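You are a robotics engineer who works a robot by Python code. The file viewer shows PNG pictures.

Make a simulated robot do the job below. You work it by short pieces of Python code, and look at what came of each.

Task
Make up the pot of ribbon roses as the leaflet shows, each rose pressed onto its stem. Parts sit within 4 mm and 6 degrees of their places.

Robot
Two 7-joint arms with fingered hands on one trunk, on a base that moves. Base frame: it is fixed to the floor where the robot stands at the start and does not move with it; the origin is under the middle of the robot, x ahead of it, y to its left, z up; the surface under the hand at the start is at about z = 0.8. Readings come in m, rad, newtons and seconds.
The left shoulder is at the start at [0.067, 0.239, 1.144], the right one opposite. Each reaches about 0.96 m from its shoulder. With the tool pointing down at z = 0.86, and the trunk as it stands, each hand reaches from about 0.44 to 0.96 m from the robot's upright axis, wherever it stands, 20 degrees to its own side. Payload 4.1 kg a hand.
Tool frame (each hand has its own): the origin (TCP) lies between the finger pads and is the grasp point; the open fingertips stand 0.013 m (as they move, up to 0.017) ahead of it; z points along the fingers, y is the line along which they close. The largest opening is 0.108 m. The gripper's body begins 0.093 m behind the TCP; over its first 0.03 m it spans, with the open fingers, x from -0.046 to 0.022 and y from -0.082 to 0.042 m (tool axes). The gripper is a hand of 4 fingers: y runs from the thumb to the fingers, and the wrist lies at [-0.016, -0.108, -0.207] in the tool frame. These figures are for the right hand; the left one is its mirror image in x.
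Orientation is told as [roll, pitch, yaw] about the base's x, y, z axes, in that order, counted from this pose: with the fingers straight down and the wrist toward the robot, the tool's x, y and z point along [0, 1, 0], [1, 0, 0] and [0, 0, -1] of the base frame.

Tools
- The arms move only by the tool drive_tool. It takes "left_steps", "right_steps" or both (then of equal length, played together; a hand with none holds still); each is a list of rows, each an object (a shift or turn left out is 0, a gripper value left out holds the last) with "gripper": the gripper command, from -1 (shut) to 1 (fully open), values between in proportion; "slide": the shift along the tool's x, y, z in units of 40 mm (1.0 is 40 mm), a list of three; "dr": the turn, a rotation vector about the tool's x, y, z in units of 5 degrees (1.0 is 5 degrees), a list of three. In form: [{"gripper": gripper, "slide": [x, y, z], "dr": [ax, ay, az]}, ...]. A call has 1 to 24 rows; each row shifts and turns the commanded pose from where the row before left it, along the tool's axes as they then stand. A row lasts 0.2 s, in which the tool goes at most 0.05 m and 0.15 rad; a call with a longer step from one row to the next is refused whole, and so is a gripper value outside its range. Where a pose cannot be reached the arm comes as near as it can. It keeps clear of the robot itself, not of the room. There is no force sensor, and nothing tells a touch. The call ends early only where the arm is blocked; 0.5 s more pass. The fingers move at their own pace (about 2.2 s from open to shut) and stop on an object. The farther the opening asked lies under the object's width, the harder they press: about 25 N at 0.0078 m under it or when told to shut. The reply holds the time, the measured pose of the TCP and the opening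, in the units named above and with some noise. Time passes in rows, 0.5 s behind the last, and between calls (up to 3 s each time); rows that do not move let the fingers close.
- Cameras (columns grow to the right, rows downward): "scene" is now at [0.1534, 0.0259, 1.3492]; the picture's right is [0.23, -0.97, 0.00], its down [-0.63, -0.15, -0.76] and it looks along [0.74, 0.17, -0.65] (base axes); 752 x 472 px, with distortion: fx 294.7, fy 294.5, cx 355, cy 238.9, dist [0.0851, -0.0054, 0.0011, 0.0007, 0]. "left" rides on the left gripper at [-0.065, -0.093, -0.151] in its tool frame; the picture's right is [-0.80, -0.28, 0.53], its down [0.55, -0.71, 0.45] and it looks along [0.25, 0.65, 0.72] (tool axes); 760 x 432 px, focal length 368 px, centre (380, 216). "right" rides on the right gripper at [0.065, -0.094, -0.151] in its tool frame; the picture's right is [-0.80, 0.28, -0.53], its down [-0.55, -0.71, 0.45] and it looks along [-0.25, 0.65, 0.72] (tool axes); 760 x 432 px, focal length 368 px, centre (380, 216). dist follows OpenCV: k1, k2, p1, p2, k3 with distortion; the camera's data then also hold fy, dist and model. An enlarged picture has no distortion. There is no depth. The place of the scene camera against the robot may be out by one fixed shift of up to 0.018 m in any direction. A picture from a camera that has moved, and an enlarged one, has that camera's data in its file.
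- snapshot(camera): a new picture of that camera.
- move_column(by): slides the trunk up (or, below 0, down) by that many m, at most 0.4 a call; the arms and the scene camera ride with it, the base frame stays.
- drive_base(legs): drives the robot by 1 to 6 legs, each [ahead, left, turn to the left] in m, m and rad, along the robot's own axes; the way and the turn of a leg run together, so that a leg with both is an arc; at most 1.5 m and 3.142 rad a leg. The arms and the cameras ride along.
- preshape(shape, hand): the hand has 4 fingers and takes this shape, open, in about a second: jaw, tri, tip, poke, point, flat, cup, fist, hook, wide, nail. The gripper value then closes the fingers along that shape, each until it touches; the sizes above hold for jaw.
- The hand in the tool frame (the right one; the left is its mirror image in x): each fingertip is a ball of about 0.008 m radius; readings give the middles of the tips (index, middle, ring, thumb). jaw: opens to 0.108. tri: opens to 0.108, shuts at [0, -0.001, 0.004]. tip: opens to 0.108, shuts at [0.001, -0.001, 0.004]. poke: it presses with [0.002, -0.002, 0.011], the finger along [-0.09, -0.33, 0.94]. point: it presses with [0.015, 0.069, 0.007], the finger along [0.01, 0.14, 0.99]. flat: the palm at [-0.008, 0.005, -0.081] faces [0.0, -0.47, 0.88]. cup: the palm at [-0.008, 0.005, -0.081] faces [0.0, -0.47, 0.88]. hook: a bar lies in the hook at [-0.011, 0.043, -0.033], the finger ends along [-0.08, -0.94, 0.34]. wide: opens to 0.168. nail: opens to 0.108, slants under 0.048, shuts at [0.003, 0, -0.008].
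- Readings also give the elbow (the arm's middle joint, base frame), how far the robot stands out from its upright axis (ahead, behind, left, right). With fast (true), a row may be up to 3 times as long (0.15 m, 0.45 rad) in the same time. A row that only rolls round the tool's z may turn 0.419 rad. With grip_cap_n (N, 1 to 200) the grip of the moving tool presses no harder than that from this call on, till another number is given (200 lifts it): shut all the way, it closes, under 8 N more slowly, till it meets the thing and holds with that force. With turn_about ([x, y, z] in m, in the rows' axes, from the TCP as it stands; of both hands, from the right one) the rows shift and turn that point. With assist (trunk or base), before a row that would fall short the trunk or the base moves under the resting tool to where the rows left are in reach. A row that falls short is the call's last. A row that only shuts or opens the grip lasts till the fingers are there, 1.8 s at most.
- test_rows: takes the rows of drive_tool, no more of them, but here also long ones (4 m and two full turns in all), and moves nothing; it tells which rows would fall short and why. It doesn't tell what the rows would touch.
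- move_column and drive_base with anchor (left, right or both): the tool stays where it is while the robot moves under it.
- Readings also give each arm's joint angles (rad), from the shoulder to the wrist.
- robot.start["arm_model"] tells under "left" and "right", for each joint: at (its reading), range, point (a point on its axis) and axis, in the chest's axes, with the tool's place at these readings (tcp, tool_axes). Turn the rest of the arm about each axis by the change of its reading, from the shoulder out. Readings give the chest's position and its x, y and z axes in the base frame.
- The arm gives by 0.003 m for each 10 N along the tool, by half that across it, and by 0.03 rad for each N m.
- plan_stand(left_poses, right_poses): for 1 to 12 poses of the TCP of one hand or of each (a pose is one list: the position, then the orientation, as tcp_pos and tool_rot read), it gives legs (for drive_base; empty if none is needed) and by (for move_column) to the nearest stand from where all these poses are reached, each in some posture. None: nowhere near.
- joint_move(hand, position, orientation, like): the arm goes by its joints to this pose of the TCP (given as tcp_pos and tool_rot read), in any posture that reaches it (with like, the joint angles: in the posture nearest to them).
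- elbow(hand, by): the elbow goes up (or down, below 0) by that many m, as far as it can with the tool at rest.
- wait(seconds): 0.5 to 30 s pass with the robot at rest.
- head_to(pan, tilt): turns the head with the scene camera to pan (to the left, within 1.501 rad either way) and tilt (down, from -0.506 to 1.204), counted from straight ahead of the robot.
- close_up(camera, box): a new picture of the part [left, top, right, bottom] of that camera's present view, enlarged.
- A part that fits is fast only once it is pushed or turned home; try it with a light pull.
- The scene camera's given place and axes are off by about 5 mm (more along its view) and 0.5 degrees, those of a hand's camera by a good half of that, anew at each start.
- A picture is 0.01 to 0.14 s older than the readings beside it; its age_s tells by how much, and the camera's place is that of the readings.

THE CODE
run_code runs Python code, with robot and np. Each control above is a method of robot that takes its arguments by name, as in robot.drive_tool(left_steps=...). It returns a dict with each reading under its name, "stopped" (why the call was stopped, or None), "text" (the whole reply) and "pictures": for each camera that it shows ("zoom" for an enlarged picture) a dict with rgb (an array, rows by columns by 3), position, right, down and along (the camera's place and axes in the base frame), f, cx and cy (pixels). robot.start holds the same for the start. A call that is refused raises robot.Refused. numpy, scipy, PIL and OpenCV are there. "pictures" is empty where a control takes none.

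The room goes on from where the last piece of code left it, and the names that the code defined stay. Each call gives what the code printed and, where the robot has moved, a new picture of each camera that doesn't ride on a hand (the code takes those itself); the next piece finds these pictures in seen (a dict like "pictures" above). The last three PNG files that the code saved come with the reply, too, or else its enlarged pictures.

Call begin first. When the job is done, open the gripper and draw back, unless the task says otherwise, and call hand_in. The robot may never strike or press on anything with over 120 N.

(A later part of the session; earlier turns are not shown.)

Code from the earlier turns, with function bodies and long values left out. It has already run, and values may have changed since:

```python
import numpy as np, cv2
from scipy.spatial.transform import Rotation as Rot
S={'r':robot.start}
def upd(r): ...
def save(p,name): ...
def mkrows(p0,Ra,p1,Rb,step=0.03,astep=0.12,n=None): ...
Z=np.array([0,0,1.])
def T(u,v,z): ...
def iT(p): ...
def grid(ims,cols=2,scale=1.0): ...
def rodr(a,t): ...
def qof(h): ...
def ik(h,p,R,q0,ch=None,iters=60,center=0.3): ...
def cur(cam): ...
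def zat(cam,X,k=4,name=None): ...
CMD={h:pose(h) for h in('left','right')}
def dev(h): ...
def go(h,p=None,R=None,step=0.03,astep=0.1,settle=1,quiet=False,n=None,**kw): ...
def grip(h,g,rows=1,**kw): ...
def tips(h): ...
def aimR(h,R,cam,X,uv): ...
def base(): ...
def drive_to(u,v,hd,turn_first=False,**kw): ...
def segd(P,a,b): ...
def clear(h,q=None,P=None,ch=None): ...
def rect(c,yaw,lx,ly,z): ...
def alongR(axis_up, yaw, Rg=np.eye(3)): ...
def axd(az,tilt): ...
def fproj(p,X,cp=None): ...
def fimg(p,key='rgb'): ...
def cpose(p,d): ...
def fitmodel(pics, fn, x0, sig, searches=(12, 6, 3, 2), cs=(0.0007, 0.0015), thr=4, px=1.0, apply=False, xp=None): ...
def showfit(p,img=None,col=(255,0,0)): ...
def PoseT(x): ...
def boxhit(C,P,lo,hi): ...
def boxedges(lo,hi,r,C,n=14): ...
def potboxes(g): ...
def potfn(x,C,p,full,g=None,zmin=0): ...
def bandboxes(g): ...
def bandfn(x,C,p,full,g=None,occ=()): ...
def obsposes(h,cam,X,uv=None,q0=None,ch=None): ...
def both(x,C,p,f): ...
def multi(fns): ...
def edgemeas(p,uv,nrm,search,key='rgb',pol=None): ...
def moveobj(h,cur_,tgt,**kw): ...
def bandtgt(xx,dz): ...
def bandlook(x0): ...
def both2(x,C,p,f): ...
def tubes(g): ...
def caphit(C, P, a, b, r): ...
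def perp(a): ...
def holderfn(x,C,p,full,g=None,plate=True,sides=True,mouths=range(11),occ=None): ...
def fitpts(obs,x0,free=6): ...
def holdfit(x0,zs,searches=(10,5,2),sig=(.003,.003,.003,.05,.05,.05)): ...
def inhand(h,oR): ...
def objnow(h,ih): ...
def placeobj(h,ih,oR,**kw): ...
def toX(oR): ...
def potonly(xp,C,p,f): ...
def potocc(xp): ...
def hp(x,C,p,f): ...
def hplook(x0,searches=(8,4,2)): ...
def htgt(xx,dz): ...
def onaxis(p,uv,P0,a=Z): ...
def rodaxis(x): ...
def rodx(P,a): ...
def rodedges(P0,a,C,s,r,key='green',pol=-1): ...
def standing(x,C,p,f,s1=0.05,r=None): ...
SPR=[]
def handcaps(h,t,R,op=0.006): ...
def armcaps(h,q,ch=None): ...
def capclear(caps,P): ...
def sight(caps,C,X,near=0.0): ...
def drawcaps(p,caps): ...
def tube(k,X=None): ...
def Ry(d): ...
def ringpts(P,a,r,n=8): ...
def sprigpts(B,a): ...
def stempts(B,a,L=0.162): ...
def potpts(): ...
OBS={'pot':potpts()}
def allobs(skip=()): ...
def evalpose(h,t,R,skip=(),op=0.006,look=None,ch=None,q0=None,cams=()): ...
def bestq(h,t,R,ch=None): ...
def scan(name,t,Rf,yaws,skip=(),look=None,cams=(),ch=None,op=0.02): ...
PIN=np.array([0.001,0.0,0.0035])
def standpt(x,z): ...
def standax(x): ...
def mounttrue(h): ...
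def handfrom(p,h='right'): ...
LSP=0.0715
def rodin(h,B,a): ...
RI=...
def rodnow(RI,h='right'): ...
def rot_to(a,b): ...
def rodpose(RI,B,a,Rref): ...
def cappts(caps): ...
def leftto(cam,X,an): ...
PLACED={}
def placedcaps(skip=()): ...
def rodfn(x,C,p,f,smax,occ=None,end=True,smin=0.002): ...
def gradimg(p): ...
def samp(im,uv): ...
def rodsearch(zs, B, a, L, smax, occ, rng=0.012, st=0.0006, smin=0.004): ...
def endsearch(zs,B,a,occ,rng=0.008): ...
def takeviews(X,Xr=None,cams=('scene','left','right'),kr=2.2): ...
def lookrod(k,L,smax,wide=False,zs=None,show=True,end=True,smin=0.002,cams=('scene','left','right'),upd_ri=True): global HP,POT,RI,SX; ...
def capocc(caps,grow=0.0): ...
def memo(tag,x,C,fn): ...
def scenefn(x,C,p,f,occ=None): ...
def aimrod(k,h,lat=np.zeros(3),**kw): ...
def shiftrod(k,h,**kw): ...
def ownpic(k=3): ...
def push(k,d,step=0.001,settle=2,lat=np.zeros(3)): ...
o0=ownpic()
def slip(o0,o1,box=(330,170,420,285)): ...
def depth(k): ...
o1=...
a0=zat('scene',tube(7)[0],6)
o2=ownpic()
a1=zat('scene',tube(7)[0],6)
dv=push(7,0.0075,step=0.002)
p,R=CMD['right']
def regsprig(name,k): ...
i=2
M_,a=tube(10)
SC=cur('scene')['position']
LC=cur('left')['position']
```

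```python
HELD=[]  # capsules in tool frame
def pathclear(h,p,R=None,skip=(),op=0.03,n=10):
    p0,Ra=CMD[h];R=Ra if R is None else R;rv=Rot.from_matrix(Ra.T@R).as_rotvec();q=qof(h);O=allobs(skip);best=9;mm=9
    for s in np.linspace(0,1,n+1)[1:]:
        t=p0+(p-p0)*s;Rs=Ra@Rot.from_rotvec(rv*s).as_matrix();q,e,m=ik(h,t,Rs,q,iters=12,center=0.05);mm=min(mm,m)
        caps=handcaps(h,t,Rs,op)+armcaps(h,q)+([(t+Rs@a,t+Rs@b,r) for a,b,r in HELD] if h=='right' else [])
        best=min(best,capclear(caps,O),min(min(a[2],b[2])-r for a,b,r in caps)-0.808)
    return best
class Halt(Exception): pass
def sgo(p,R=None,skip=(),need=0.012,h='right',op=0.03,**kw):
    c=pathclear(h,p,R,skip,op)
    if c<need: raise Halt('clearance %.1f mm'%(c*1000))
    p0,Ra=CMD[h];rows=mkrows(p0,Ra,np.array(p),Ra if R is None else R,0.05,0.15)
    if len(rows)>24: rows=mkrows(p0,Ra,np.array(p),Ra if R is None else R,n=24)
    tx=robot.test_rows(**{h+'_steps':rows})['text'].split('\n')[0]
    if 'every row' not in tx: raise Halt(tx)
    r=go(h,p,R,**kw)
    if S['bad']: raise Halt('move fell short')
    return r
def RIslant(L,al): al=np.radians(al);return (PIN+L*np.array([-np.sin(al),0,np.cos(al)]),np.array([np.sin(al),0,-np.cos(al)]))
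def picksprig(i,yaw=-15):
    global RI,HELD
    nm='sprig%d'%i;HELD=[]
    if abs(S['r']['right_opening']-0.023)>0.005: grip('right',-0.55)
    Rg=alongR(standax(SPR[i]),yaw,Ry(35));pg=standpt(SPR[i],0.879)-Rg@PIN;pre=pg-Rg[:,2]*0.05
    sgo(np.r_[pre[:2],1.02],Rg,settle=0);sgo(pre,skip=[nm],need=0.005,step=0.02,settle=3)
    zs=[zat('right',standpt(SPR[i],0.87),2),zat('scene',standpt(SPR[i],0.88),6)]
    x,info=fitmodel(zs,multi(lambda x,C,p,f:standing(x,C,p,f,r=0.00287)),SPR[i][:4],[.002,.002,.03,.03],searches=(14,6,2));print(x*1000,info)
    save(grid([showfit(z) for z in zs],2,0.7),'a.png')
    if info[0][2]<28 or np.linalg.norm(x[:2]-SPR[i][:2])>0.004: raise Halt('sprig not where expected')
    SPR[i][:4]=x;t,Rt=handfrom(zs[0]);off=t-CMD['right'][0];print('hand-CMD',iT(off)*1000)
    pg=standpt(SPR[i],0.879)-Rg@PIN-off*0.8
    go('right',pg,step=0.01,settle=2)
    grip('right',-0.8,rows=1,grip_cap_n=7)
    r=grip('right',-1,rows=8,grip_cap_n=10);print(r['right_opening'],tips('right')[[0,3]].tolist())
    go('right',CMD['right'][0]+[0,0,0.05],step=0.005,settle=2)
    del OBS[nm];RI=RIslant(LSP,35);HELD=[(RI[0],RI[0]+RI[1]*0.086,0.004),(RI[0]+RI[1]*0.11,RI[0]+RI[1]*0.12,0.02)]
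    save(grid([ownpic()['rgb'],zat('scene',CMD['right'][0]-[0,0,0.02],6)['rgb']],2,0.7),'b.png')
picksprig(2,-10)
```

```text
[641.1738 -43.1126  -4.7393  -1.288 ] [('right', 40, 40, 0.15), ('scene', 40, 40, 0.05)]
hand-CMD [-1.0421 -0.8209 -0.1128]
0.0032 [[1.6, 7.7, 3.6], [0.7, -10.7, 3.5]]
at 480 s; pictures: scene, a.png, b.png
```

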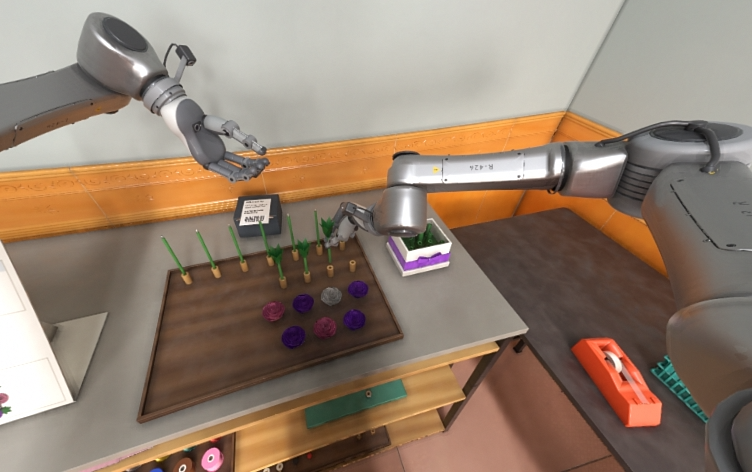

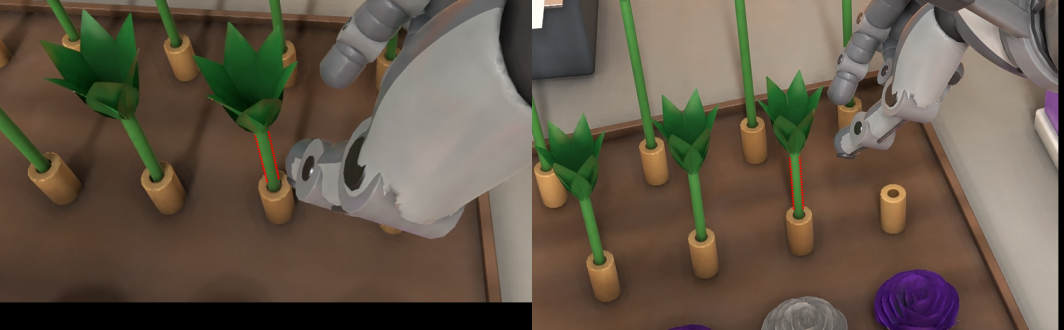

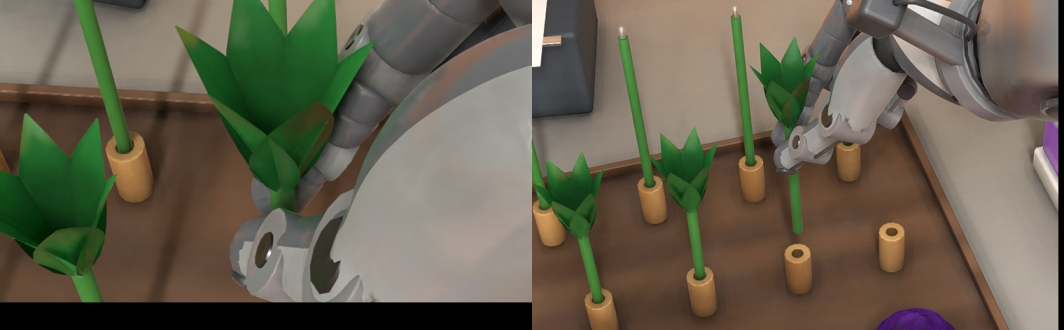

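```python
def hover(k,yaw,al,h=0.02,zsafe=1.06):
    M_,a=tube(k);Rr=alongR(a,yaw,Ry(al));p1,R1=rodpose(RI,M_+a*h,a,Rr);p2=p1+a*0.05
    p0=CMD['right'][0]
    go('right',np.r_[p0[:2],zsafe],step=0.02,settle=0)
    sgo(np.r_[p2[:2],max(zsafe,p2[2])],R1,step=0.025,astep=0.07,settle=0)
    sgo(p2,step=0.02,settle=0,need=0.008,op=0.006);sgo(p1,step=0.012,settle=3,need=0.006,op=0.006);print(qof('right'))
hover(10,-3,35)
res=lookrod(10,LSP,0.055,True)
save(grid([z['rgb'] for z in S['zs']],2,0.7),'b.png')
```

```text
[ 1.11   1.548 -1.318  2.065 -2.384  0.518 -1.716]
h 23.02 lat [-4.2  -4.75  0.43] |6.36| ang 2.78 deg [ 1.9  2.  -0.2] [('scene', 180, 162, 0.19), ('left', 253, 198, 0.18), ('right', 88, 60, 0.23)] H [ 647.6 -292.8  839.8   -3.9]
at 487 s; pictures: scene, a.png, b.png
```

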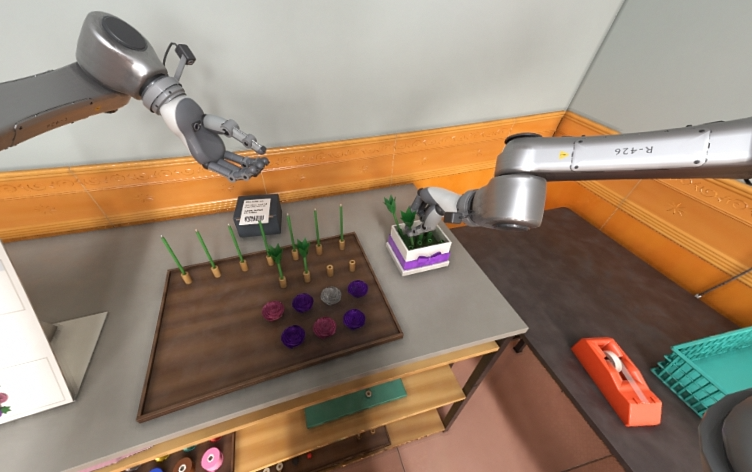

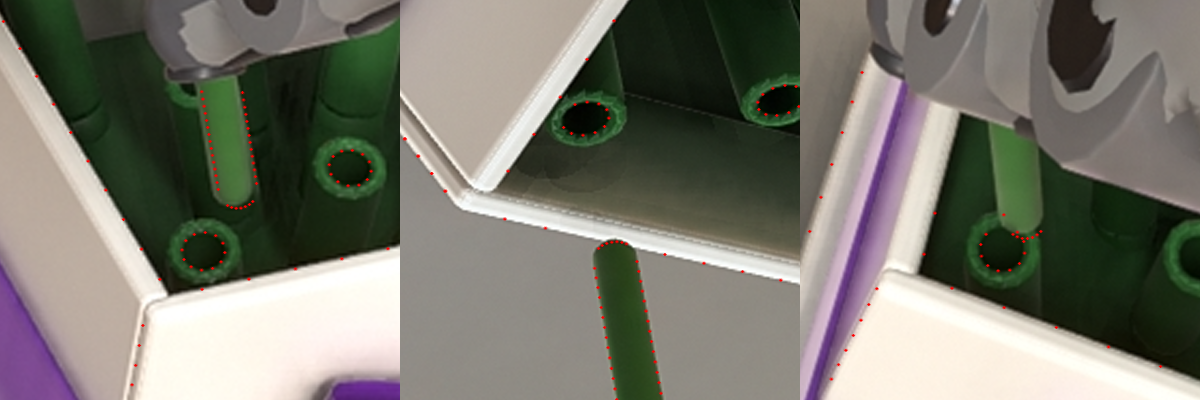

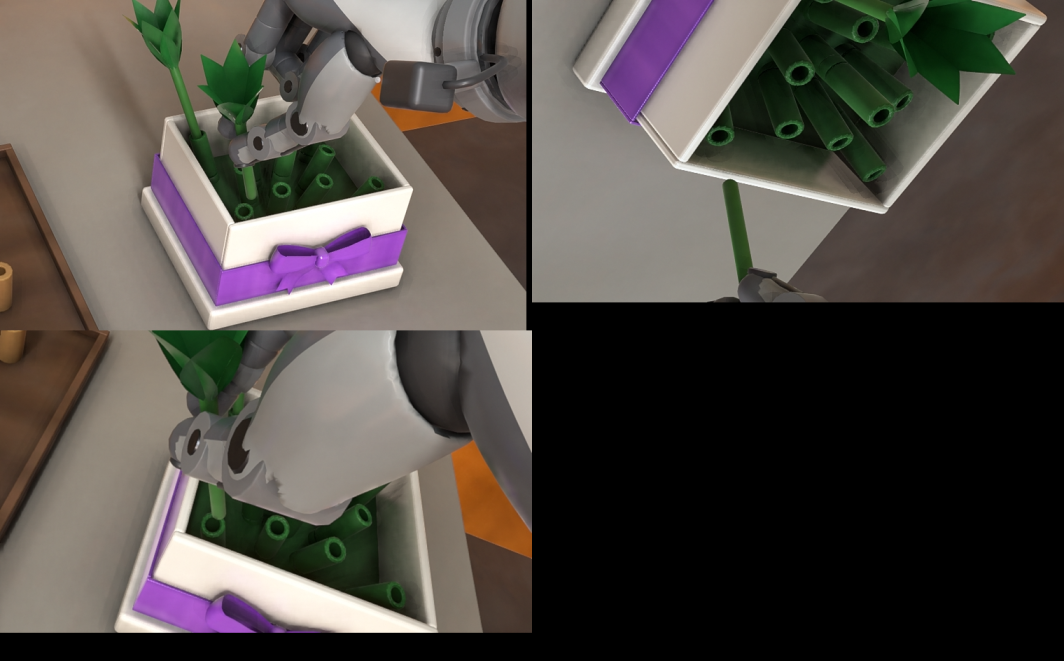

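```python
RKEY=['rgb',None]
_rodfn=rodfn
def rodfn(x,C,p,f,smax,occ=None,end=True,smin=0.002):
    E=_rodfn(x,C,p,f,smax,occ,end,smin)
    for e in E: e[4],e[5]=RKEY
    return E
import inspect
_fm=fitmodel
res=lookrod(10,LSP,0.055,False,S['zs']);c0=S['crop']
aimrod(10,0.005,settle=4)
res=lookrod(10,LSP,0.055);save(np.vstack([c0,S['crop']]),'a.png')
```

```text
h 23.35 lat [-3.67 -4.23  0.4 ] |5.61| ang 2.85 deg [ 2.   2.  -0.2] [('scene', 179, 169, 0.18), ('left', 256, 198, 0.16), ('right', 83, 61, 0.23)] H [ 647.6 -292.7  839.8   -4.3]
h 5.50 lat [1.38 0.09 0.3 ] |1.41| ang 0.74 deg [-0.4  0.5 -0.3] [('scene', 166, 161, 0.2), ('left', 249, 196, 0.19), ('right', 58, 40, 0.12)] H [ 647.1 -292.9  839.8   -3.3]
at 489 s; pictures: scene, a.png
```

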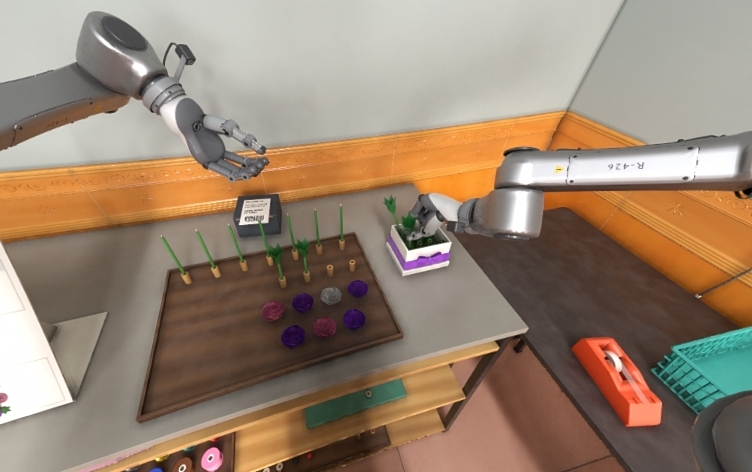

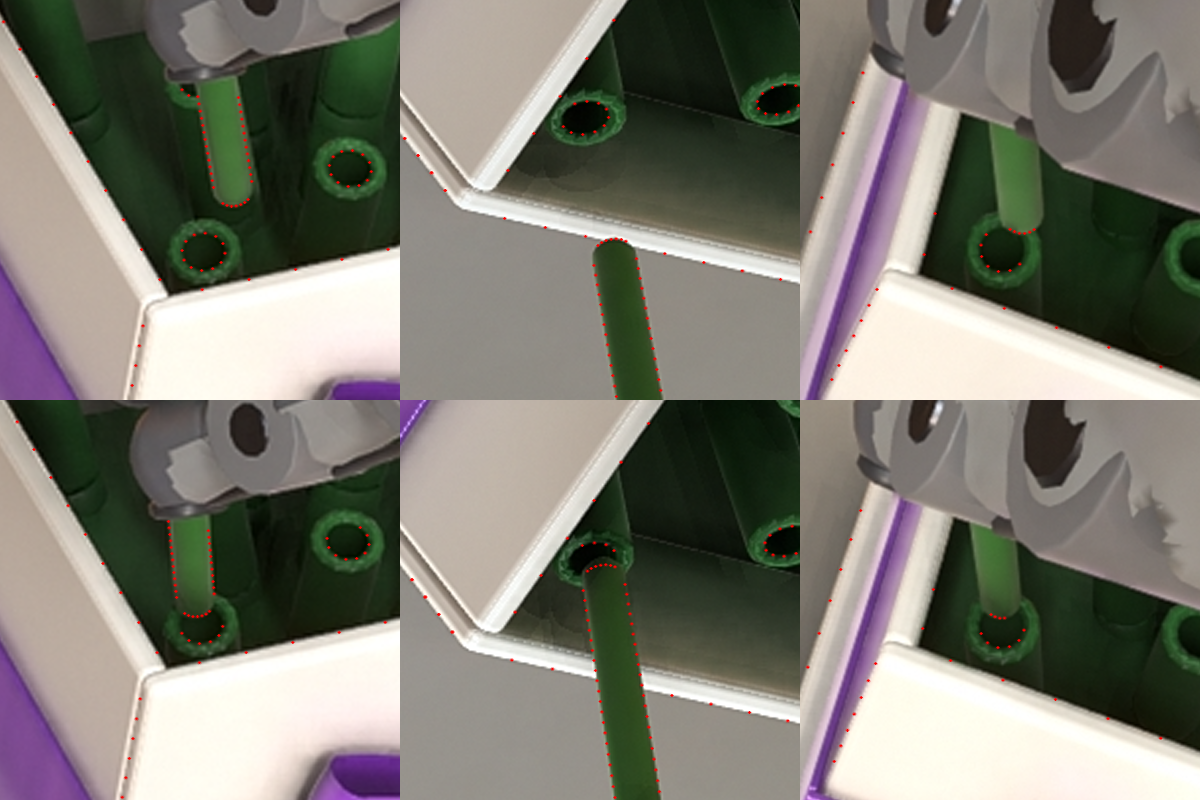

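```python
def align(k,L,smax,h=0.003,tol=0.00035,n=5,**kw):
    for it in range(n):
        M_,at=tube(k);B,a=rodnow(RI);d=M_+at*h-B;lat=d-(d@at)*at
        g=0.8 if np.linalg.norm(lat)<0.002 else 1
        go('right',CMD['right'][0]+(d@at)*at+lat*g,step=0.003,settle=4)
        hh,lat,B,a=lookrod(k,L,smax,**kw)
        if np.linalg.norm(lat)<tol: break
    return hh,lat
def enter(k,L,smax,hh,lat,box=(330,170,420,285),**kw):
    global o0
    if np.linalg.norm(lat)>0.0006: raise Halt('not centred')
    c0=S['crop'];o0=ownpic();d0=push(k,0,settle=0)
    dv=push(k,hh+0.005,lat=-lat*0.4);o1=ownpic();sl=slip(o0,o1,box);print('depth',depth(k),'dev',d0,dv,'slip',sl)
    res=lookrod(k,L,smax,end=False,smin=0.008,upd_ri=False,**kw);save(np.vstack([c0,S['crop']]),'a.png')
    return dv-d0,sl,res
hh,lat=align(10,LSP,0.055)
e=enter(10,LSP,0.055,hh,lat)
```

```text
h 2.92 lat [ 0.01  0.29 -0.09] |0.31| ang 0.72 deg [-0.7  0.2 -0.2] [('scene', 157, 148, 0.23), ('left', 245, 194, 0.16), ('right', 58, 41, 0.1)] H [ 646.7 -292.7  839.8   -4. ]
depth -5.0 dev 0.4 -0.4 slip (2, -2, 0.98)
h -4.93 lat [-0.04 -0.2   0.05] |0.21| ang 0.15 deg [ 0.1  0.1 -0. ] [('scene', 124, 119, 0.24), ('left', 236, 194, 0.15), ('right', 42, 28, 0.06)] H [ 646.8 -292.9  840.    -3.9]
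at 492 s; pictures: scene, a.png
```

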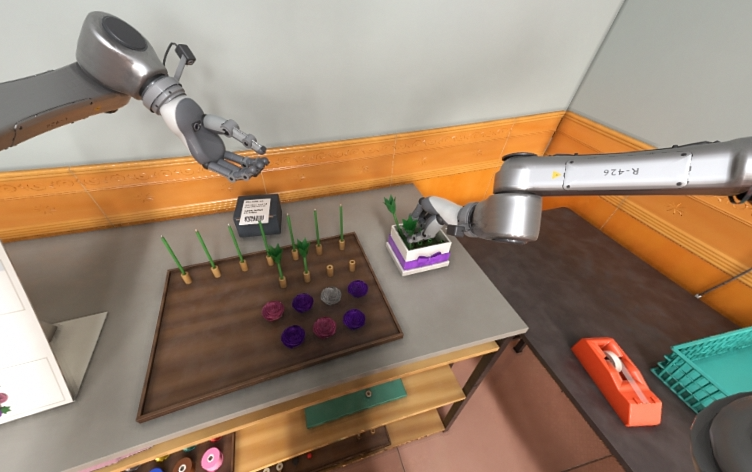

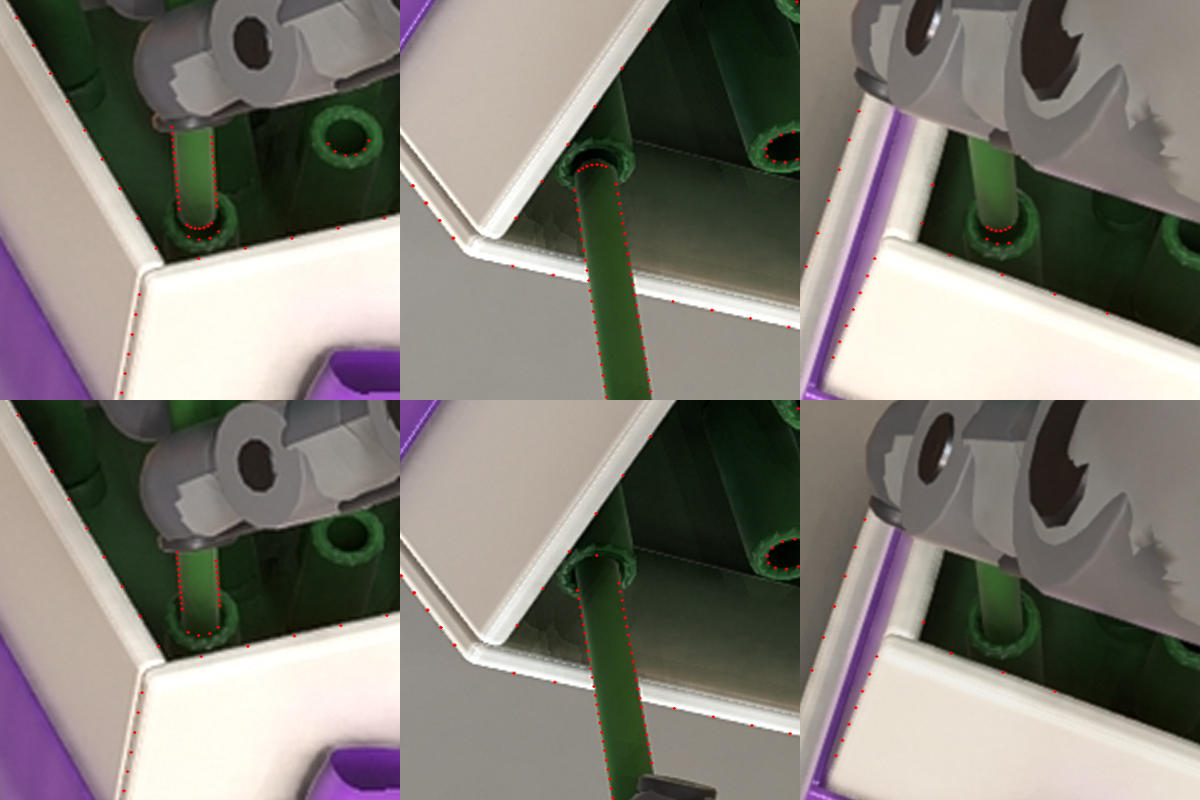

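```python
def home(k,box=(330,170,420,285)):
    for tgt in(-16,-26,-30,-32):
        dv=push(k,(depth(k)-tgt)/1000,step=0.002);sl=slip(o0,ownpic(),box);print(depth(k),dv,sl,end=' | ')
        if tgt>-28 and (dv>3 or np.hypot(*sl[:2])>12): raise Halt('resistance')
        if dv>3: break
    print()
def leave(k,name):
    global HELD
    grip('right',-0.6,rows=2);HELD=[]
    p,R=CMD['right'];go('right',p-R[:,2]*0.06,step=0.01,settle=0)
    regsprig(name,k)
    sgo(CMD['right'][0]+[0,0,0.08],need=0.003)
home(10);leave(10,'L10')
save(grid([zat('scene',T(0.647,-0.28,0.9),5)['rgb'],zat('left',T(0.647,-0.28,0.9),3)['rgb']],2,0.7),'a.png')
i=1;scan('pick1',T(SPR[i][0],SPR[i][1],0.88),lambda y:alongR(Z,y,Ry(35)),range(-80,30,10),['sprig1'],op=0.03)
for k in(8,9):
    M_,a=tube(k);scan('tube%d'%k,M_+a*0.045,lambda y:alongR(a,y,Ry(35)),range(-120,40,10),['sprig1'],M_+a*0.005,[SC,LC])
    print([round(sight(placedcaps(),C,M_+a*s)*1000) for C in(SC,LC) for s in(0,0.02,0.04)])
```

```text
-16.0 0.8 (1, -1, 0.99) | -26.0 -0.0 (1, -2, 0.98) | -30.0 0.1 (0, -3, 0.97) | -32.0 1.4 (10, -14, 0.92) | 
pick1: [-80: m0.55 c15 ] [-70: m0.57 c21 ] [-60: m0.52 c27 ] [-50: m0.40 c32 ] [-40: m0.29 c35 ] [-30: m0.21 c39 ] [-20: m0.22 c39 ] [-10: m0.35 c37 ] [0: m0.49 c25 ] [10: m0.28 c13 ] [20: m0.25 c2 ] 
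tube8: [-120: m0.53 c24 28,21] [-110: m0.63 c23 30,20] [-100: m0.74 c22 29,19] [-90: m0.87 c22 27,18] [-80: m0.93 c21 26,19] [-70: m0.83 c20 24,19] [-60: m0.67 c19 23,21] [-50: m0.52 c19 22,22] [-40: m0.43 c19 21,24] [-30: m0.48 c19 21,26] [-20: m0.29 c20 21,27] [-10: m0.31 c21 22,29] [0: m0.37 c22 24,28] [10: m0.48 c23 25,26] [20: m0.25 c23 26,25] 
[32, 43, 55, -4, 9, 23]
tube9: [-120: m0.65 c20 3,22] [-110: m0.59 c21 1,22] [-100: m0.45 c22 8,22] [-90: m0.29 c23 14,23] [-80: m0.17 c23 13,24] [-50: m0.19 c25 10,28] [-40: m0.22 c25 10,29] [0: m0.35 c23 18,27] [10: m0.55 c22 20,26] [20: m0.75 c21 22,24] [30: m0.94 c20 24,23] 
[60, 68, 76, 31, 39, 47]
at 503 s; pictures: scene, a.png
```

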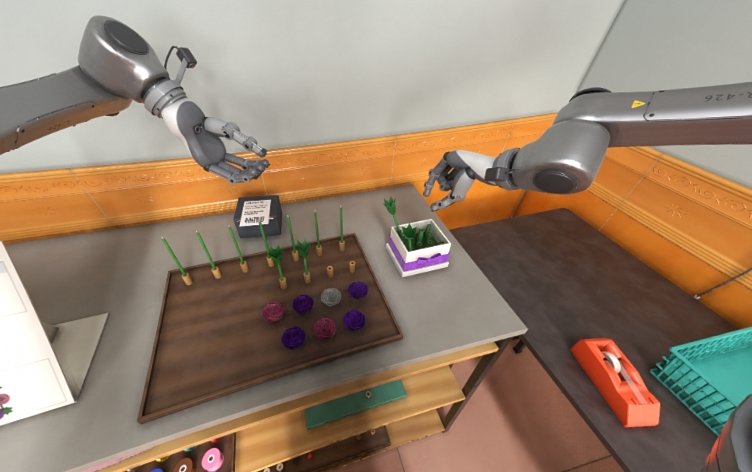

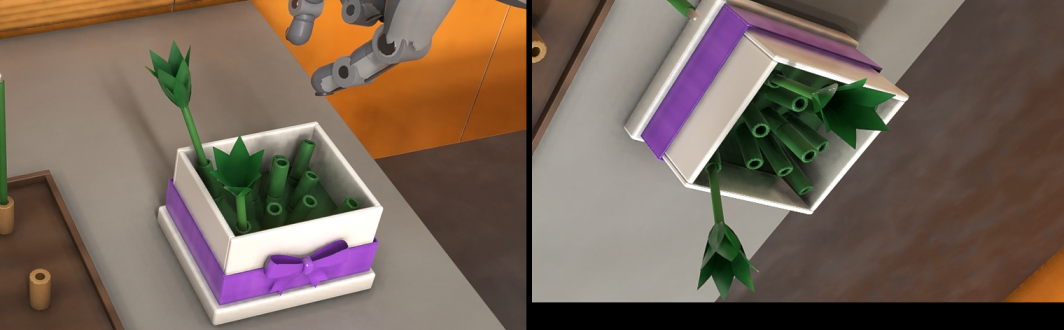

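```python
LO3=leftto(T(0.68,0.16,1.28),T(0.647,-0.292,0.9),-80)
go('left',*LO3,settle=1);LC=cur('left')['position']
for k in(8,9): M_,a=tube(k);print([round(sight(placedcaps(),LC,M_+a*s)*1000) for s in(0,0.02,0.04)])
picksprig(1,-10)
```

```text
[6, 12, 24]
[19, 23, 30]
[638.9108  17.1173  10.778  -15.6447] [('right', 40, 40, 0.14), ('scene', 40, 40, 0.04)]
hand-CMD [-1.562   1.1911 -0.9171]
0.0024 [[2.1, 7.1000000000000005, 3.7], [0.6, -10.0, 3.4]]
at 517 s; pictures: scene, a.png, b.png
```

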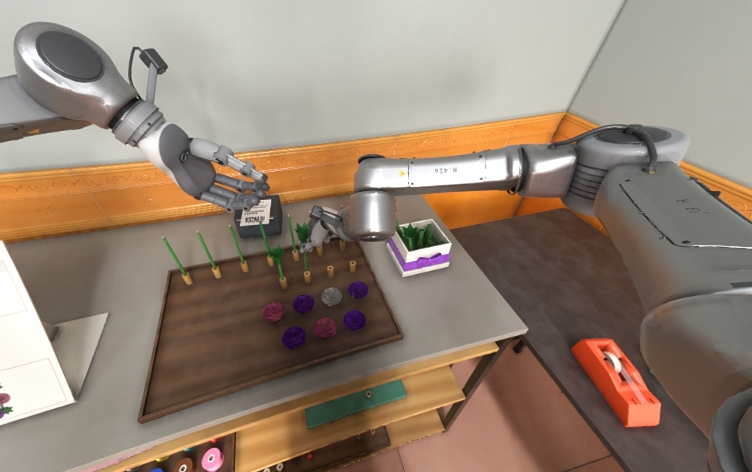

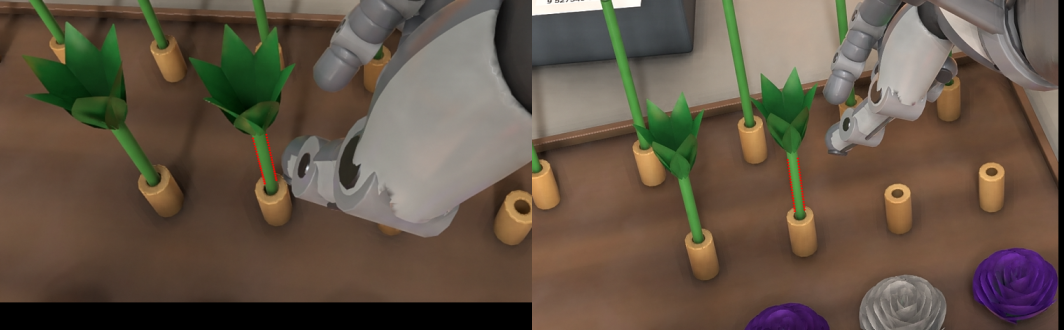

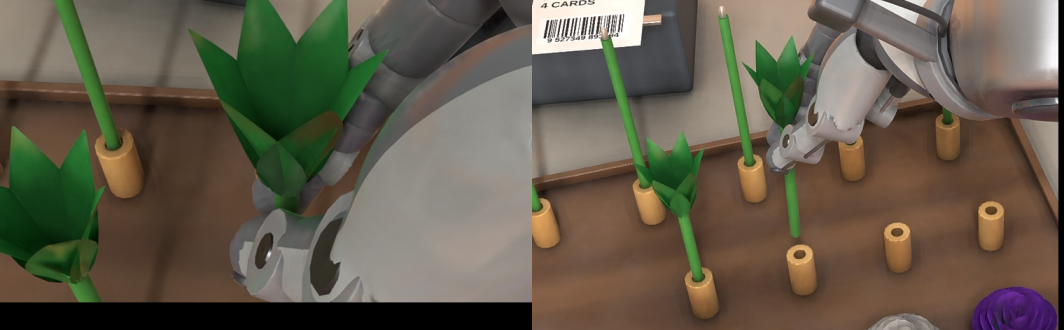

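```python
hover(8,-70,35,zsafe=1.07)
res=lookrod(8,LSP,0.055,True);c0=S['crop']
aimrod(8,0.005,settle=4);res=lookrod(8,LSP,0.055)
hh,lat=align(8,LSP,0.055);save(np.vstack([c0,S['crop']]),'a.png')
```

```text
dev right [-1.5  2.9 -1.5] [-2. -2. -2.]
dev right [-2.3  2.2  0.7] [-1. -2. -3.]
[ 1.168  1.372 -1.271  1.47  -1.876  1.019 -1.166]
h 20.93 lat [-4.01  3.79  2.1 ] |5.90| ang 3.91 deg [-0.2 -3.7 -1.2] [('scene', 239, 214, 0.19), ('left', 256, 202, 0.17), ('right', 182, 76, 0.2)] H [ 646.8 -293.3  840.1   -0.1]
h 5.19 lat [-0.22  1.01  0.36] |1.09| ang 0.72 deg [ 0.3 -0.6 -0.3] [('scene', 236, 210, 0.19), ('left', 251, 197, 0.17), ('right', 175, 59, 0.38)] H [ 647.  -293.2  840.1   -1. ]
h 2.83 lat [-0.34  0.93  0.36] |1.06| ang 0.79 deg [ 0.4 -0.6 -0.3] [('scene', 227, 203, 0.2), ('left', 243, 190, 0.17), ('right', 171, 64, 0.36)] H [ 647.5 -293.3  840.1   -1.5]
h 3.64 lat [-0.64 -0.05  0.14] |0.66| ang 1.72 deg [ 0.8 -1.4 -0.6] [('scene', 232, 206, 0.2), ('left', 244, 192, 0.16), ('right', 172, 65, 0.35)] H [ 646.9 -293.2  840.2   -0.9]
h 3.24 lat [-0.25 -0.4  -0.06] |0.47| ang 1.36 deg [ 0.5 -1.2 -0.5] [('scene', 227, 207, 0.21), ('left', 242, 191, 0.16), ('right', 169, 54, 0.34)] H [ 646.8 -293.3  840.2   -1. ]
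h 2.91 lat [-1.84  0.1   0.47] |1.90| ang 1.99 deg [ 1.2 -1.4 -0.7] [('scene', 227, 201, 0.19), ('left', 241, 187, 0.16), ('right', 170, 62, 0.35)] H [ 646.8 -293.5  840.2   -1.6]
h 2.44 lat [ 1.21 -2.67 -1.09] |3.13| ang 0.60 deg [-0.   0.6  0.2] [('scene', 229, 204, 0.19), ('left', 247, 193, 0.18), ('right', 164, 57, 0.24)] H [ 646.9 -293.4  840.2   -0.4]
at 536 s; pictures: scene, a.png
```

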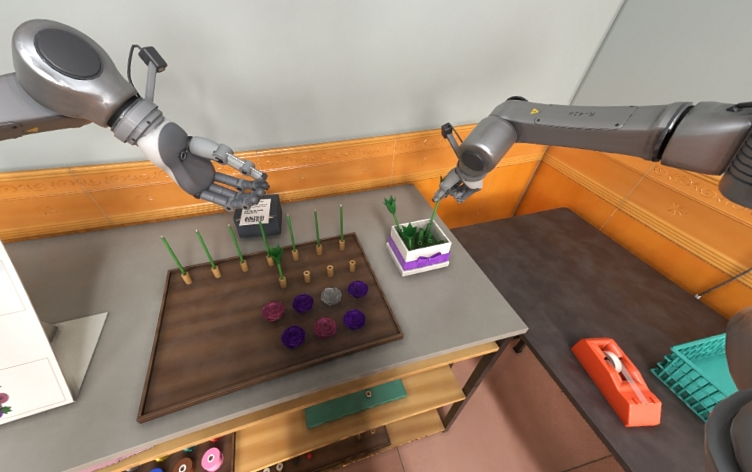

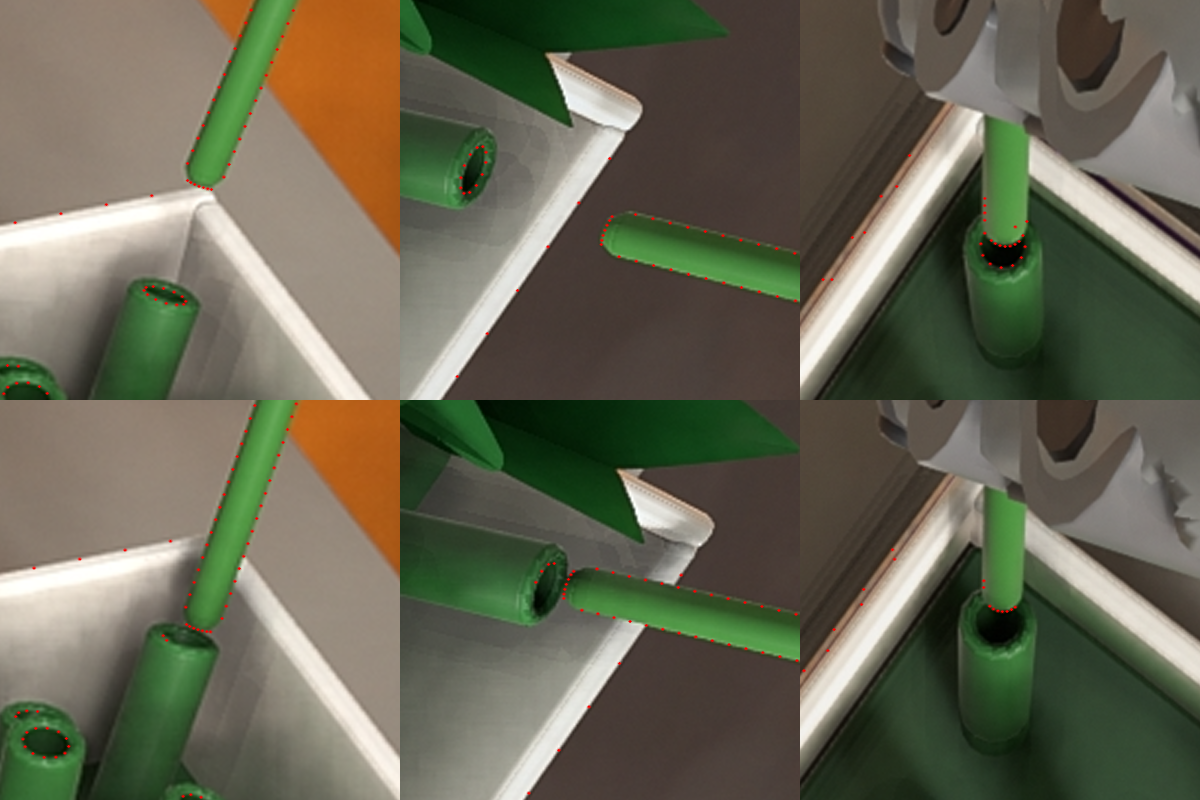

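```python
ims=[]
for k in range(5):
    upd(robot.wait(seconds=0.7));print(S['r']['right_opening'],tips('right')[[0,3]].tolist())
    res=lookrod(8,LSP,0.055);o=ownpic();ims.append(o['rgb'][:,150:600])
save(grid(ims,3,0.8),'b.png')
```

```text
0.002 [[2.3, 5.8, 2.9], [0.8, -9.0, 1.8]]
h 2.58 lat [ 0.62 -2.03 -0.76] |2.25| ang 0.33 deg [ 0.3 -0.  -0.1] [('scene', 234, 209, 0.18), ('left', 249, 193, 0.18), ('right', 174, 63, 0.24)] H [ 646.8 -293.3  840.2    0.3]
0.0019 [[2.3, 5.8, 2.9], [1.2, -7.1000000000000005, 3.3]]
h 2.48 lat [ 0.87 -2.3  -0.9 ] |2.62| ang 0.31 deg [0.1 0.3 0.1] [('scene', 233, 210, 0.19), ('left', 249, 195, 0.17), ('right', 173, 62, 0.25)] H [ 646.8 -293.3  840.2   -0.1]
0.0005 [[2.2, 7.3, 4.6], [1.2, -7.1000000000000005, 3.3]]
h 2.42 lat [ 1.26 -3.25 -1.27] |3.71| ang 1.01 deg [-0.2  0.9  0.3] [('scene', 234, 211, 0.2), ('left', 250, 194, 0.2), ('right', 171, 60, 0.27)] H [ 646.8 -293.3  840.2    0.1]
0.0014 [[2.6, 5.6, 4.2], [1.2, -7.1000000000000005, 3.3]]
h 2.33 lat [ 0.78 -3.11 -1.12] |3.40| ang 0.81 deg [0.1 0.8 0.2] [('scene', 235, 212, 0.2), ('left', 251, 195, 0.19), ('right', 172, 60, 0.24)] H [ 646.7 -293.3  840.2    0.5]
0.0013 [[2.6, 5.6, 4.2], [1.2, -7.1000000000000005, 3.3]]
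h 2.36 lat [ 1.21 -3.78 -1.42] |4.21| ang 1.48 deg [-0.2  1.4  0.5] [('scene', 235, 211, 0.19), ('left', 251, 198, 0.18), ('right', 172, 61, 0.24)] H [ 646.7 -293.3  840.2    0.2]
at 539 s; pictures: scene, a.png, b.png
```

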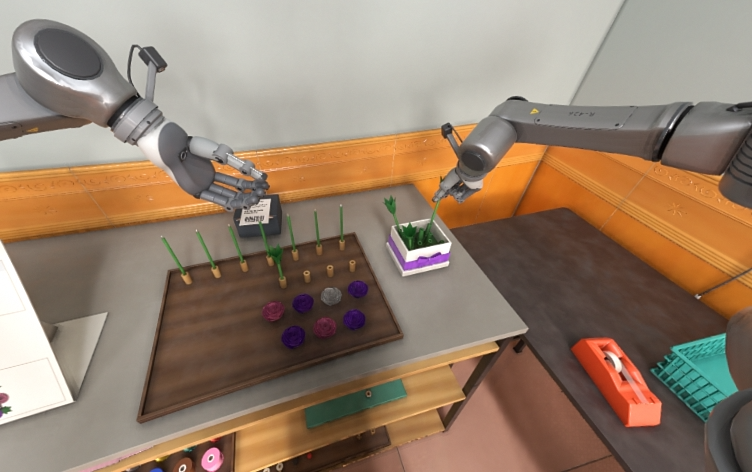

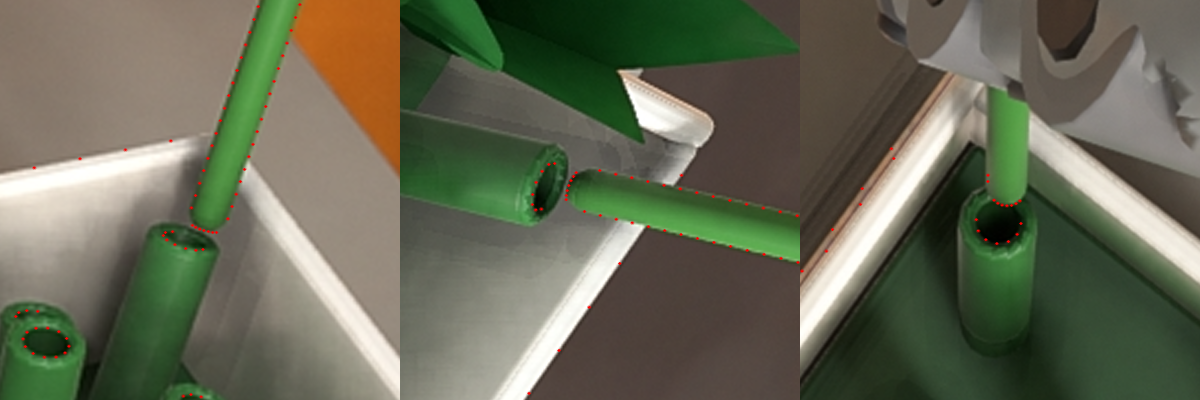

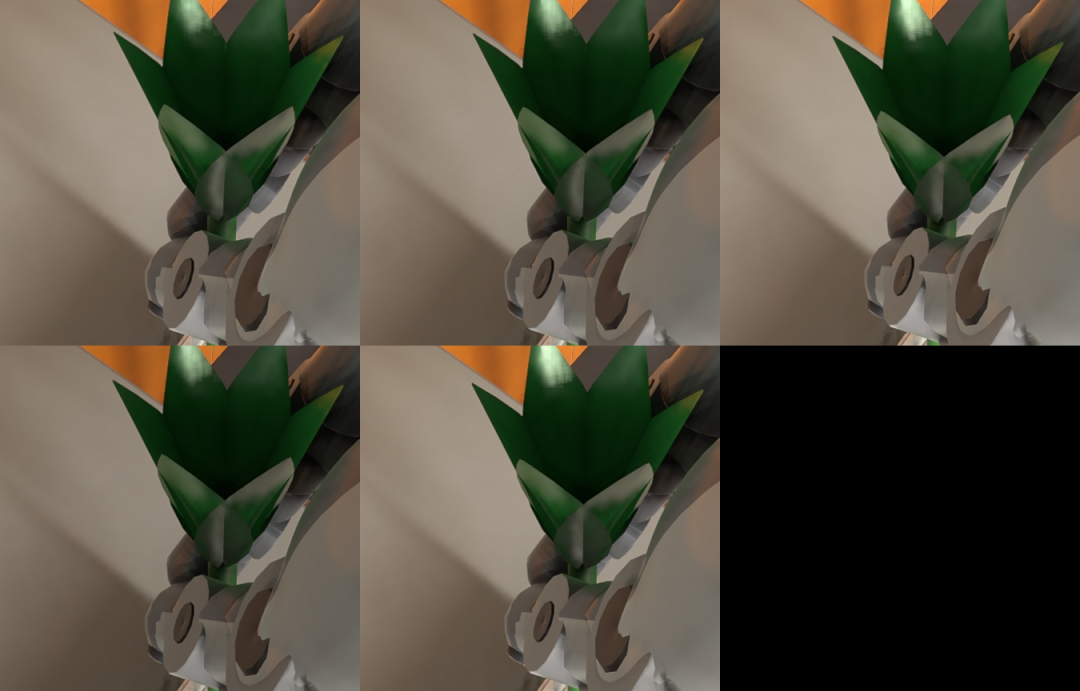

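```python
ims=[]
for k in range(3):
    r=upd(robot.drive_tool(right_steps=[{}],grip_cap_n=6));print(r['time'],r['right_opening'],tips('right')[[0,3]].tolist())
    res=lookrod(8,LSP,0.055,wide=(k==0));o=ownpic();ims.append(o['rgb'][:,150:600])
save(grid(ims,3,0.8),'b.png')
```

```text
540.2 0.0 [[1.1, 7.0, 5.0], [1.2, -7.1000000000000005, 3.3]]
h 2.33 lat [ 0.53 -3.76 -1.25] |4.00| ang 1.45 deg [0.3 1.4 0.3] [('scene', 235, 212, 0.19), ('left', 251, 198, 0.17), ('right', 172, 64, 0.22)] H [ 646.7 -293.3  840.2    0.4]
540.5 0.0005 [[0.4, 6.2, 3.9], [1.2, -7.1000000000000005, 3.3]]
h 2.32 lat [ 0.34 -3.52 -1.14] |3.71| ang 1.51 deg [0.3 1.4 0.3] [('scene', 235, 211, 0.18), ('left', 251, 196, 0.18), ('right', 172, 64, 0.22)] H [ 646.7 -293.2  840.2    0.2]
540.8 0.0005 [[0.4, 6.2, 3.9], [1.2, -7.1000000000000005, 3.3]]
h 2.33 lat [ 0.3  -3.53 -1.13] |3.72| ang 1.55 deg [0.3 1.5 0.3] [('scene', 234, 210, 0.18), ('left', 250, 197, 0.17), ('right', 172, 63, 0.27)] H [ 646.7 -293.3  840.1    0.1]
at 541 s; pictures: scene, a.png, b.png
```

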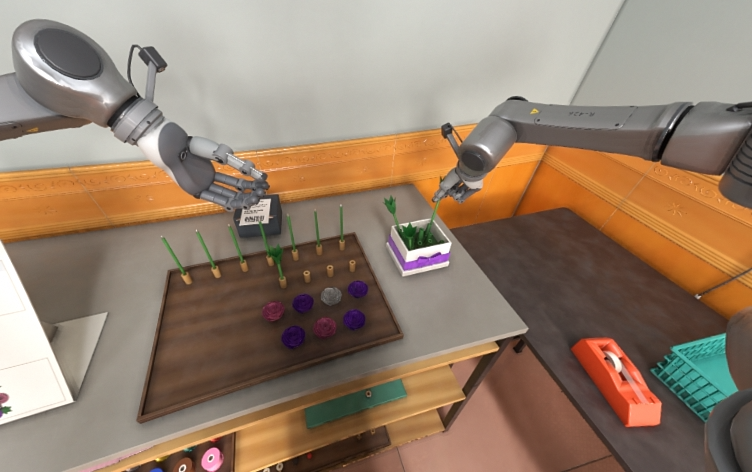

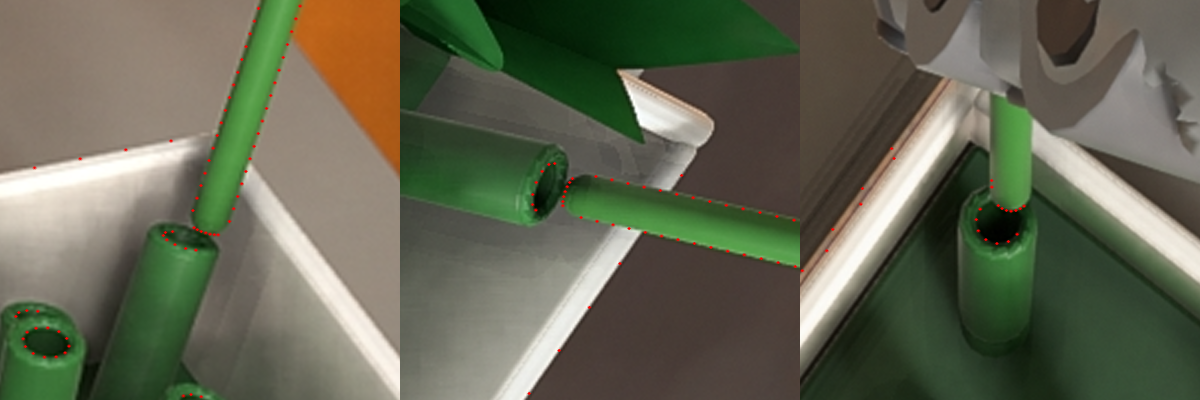

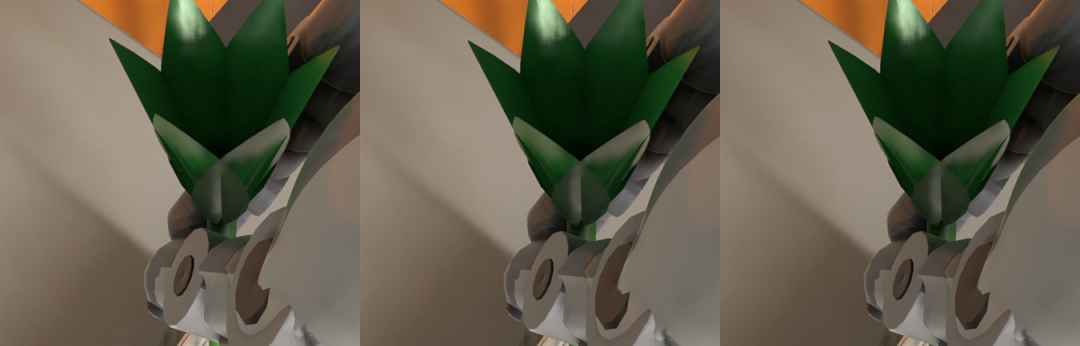

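```python
hh,lat=align(8,LSP,0.055,n=4)
e=enter(8,LSP,0.055,hh,lat)
```

```text
h 3.26 lat [-0.03  0.06  0.02] |0.07| ang 1.55 deg [0.3 1.5 0.4] [('scene', 231, 210, 0.19), ('left', 247, 192, 0.17), ('right', 164, 59, 0.22)] H [ 646.8 -293.1  840.1    0.3]
depth -5.0 dev 1.0 0.6 slip (-1, 2, 0.99)
h -5.16 lat [ 0.27 -0.02 -0.07] |0.28| ang 2.35 deg [0.5 2.2 0.5] [('scene', 220, 195, 0.21), ('left', 234, 188, 0.14), ('right', 156, 54, 0.29)] H [ 647.3 -293.2  840.2   -0.4]
at 545 s; pictures: scene, a.png
```

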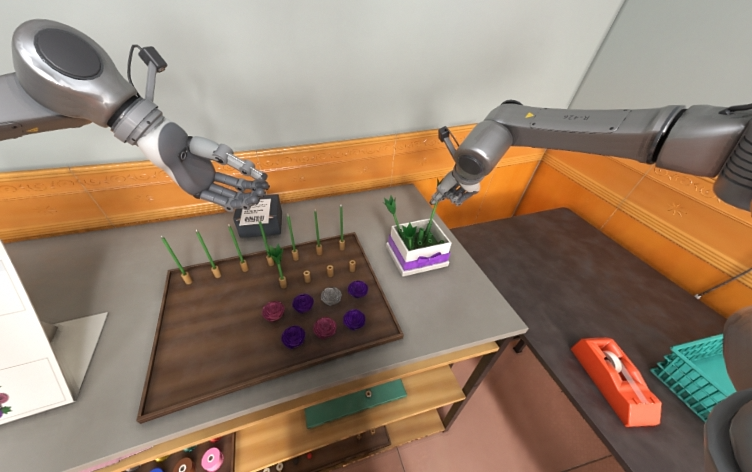

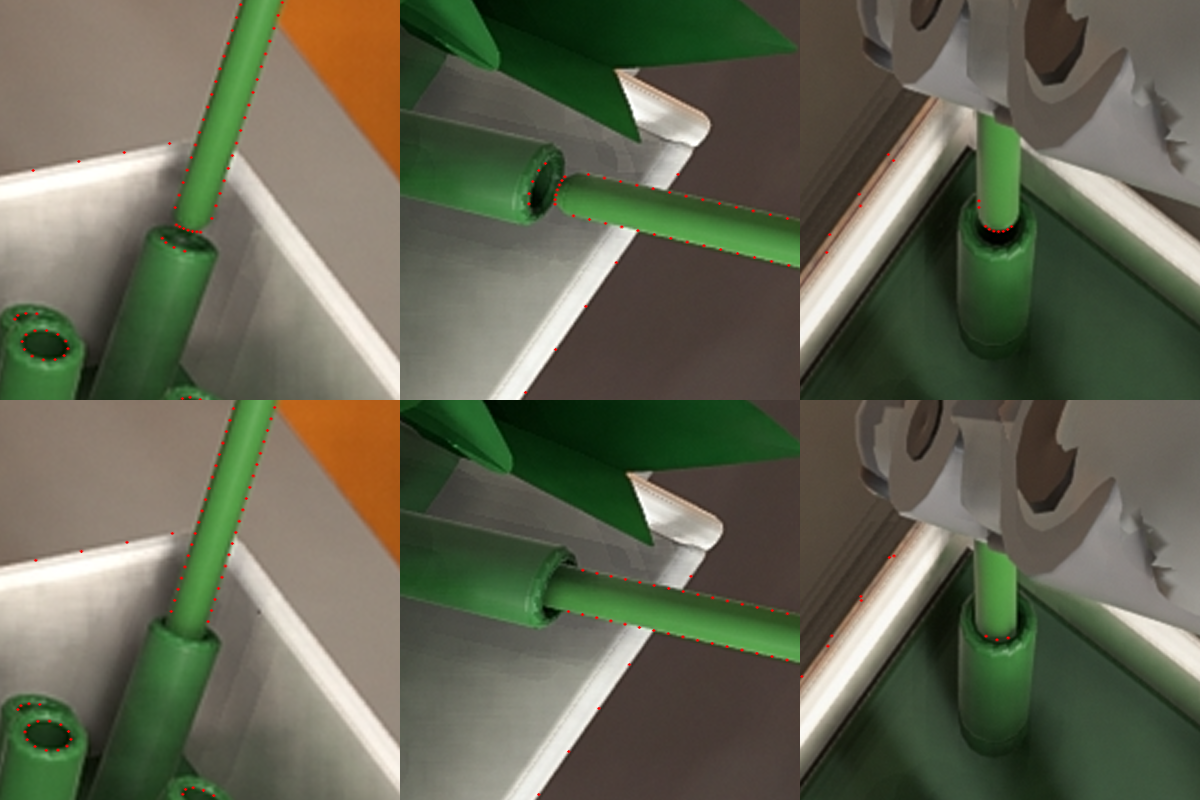

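```python
def straighten(k,res,g=0.8):
    global RI
    h,lat,B,a=res;M_,at=tube(k);D=rot_to(a,a+(at-a)*g) if False else rodr(np.cross(a,at)/np.linalg.norm(np.cross(a,at)),g*np.arccos(min(1,a@at)))
    p,R=CMD['right'];B0=rodnow(RI)[0];go('right',B+D@(p-B),D@R,step=0.001,astep=0.01,settle=1)
straighten(8,e[2]);home(8);leave(8,'L8')
save(grid([zat('scene',T(0.647,-0.29,0.9),5)['rgb'],zat('left',T(0.647,-0.29,0.9),3)['rgb']],2,0.7),'a.png')
```

```text
-16.0 -1.6 (0, 1, 0.96) | -26.0 -0.1 (2, 3, 0.92) | -30.0 -0.7 (2, 4, 0.9) | -32.0 1.6 (3, 2, 0.9) |
at 556 s; pictures: scene, a.png
```

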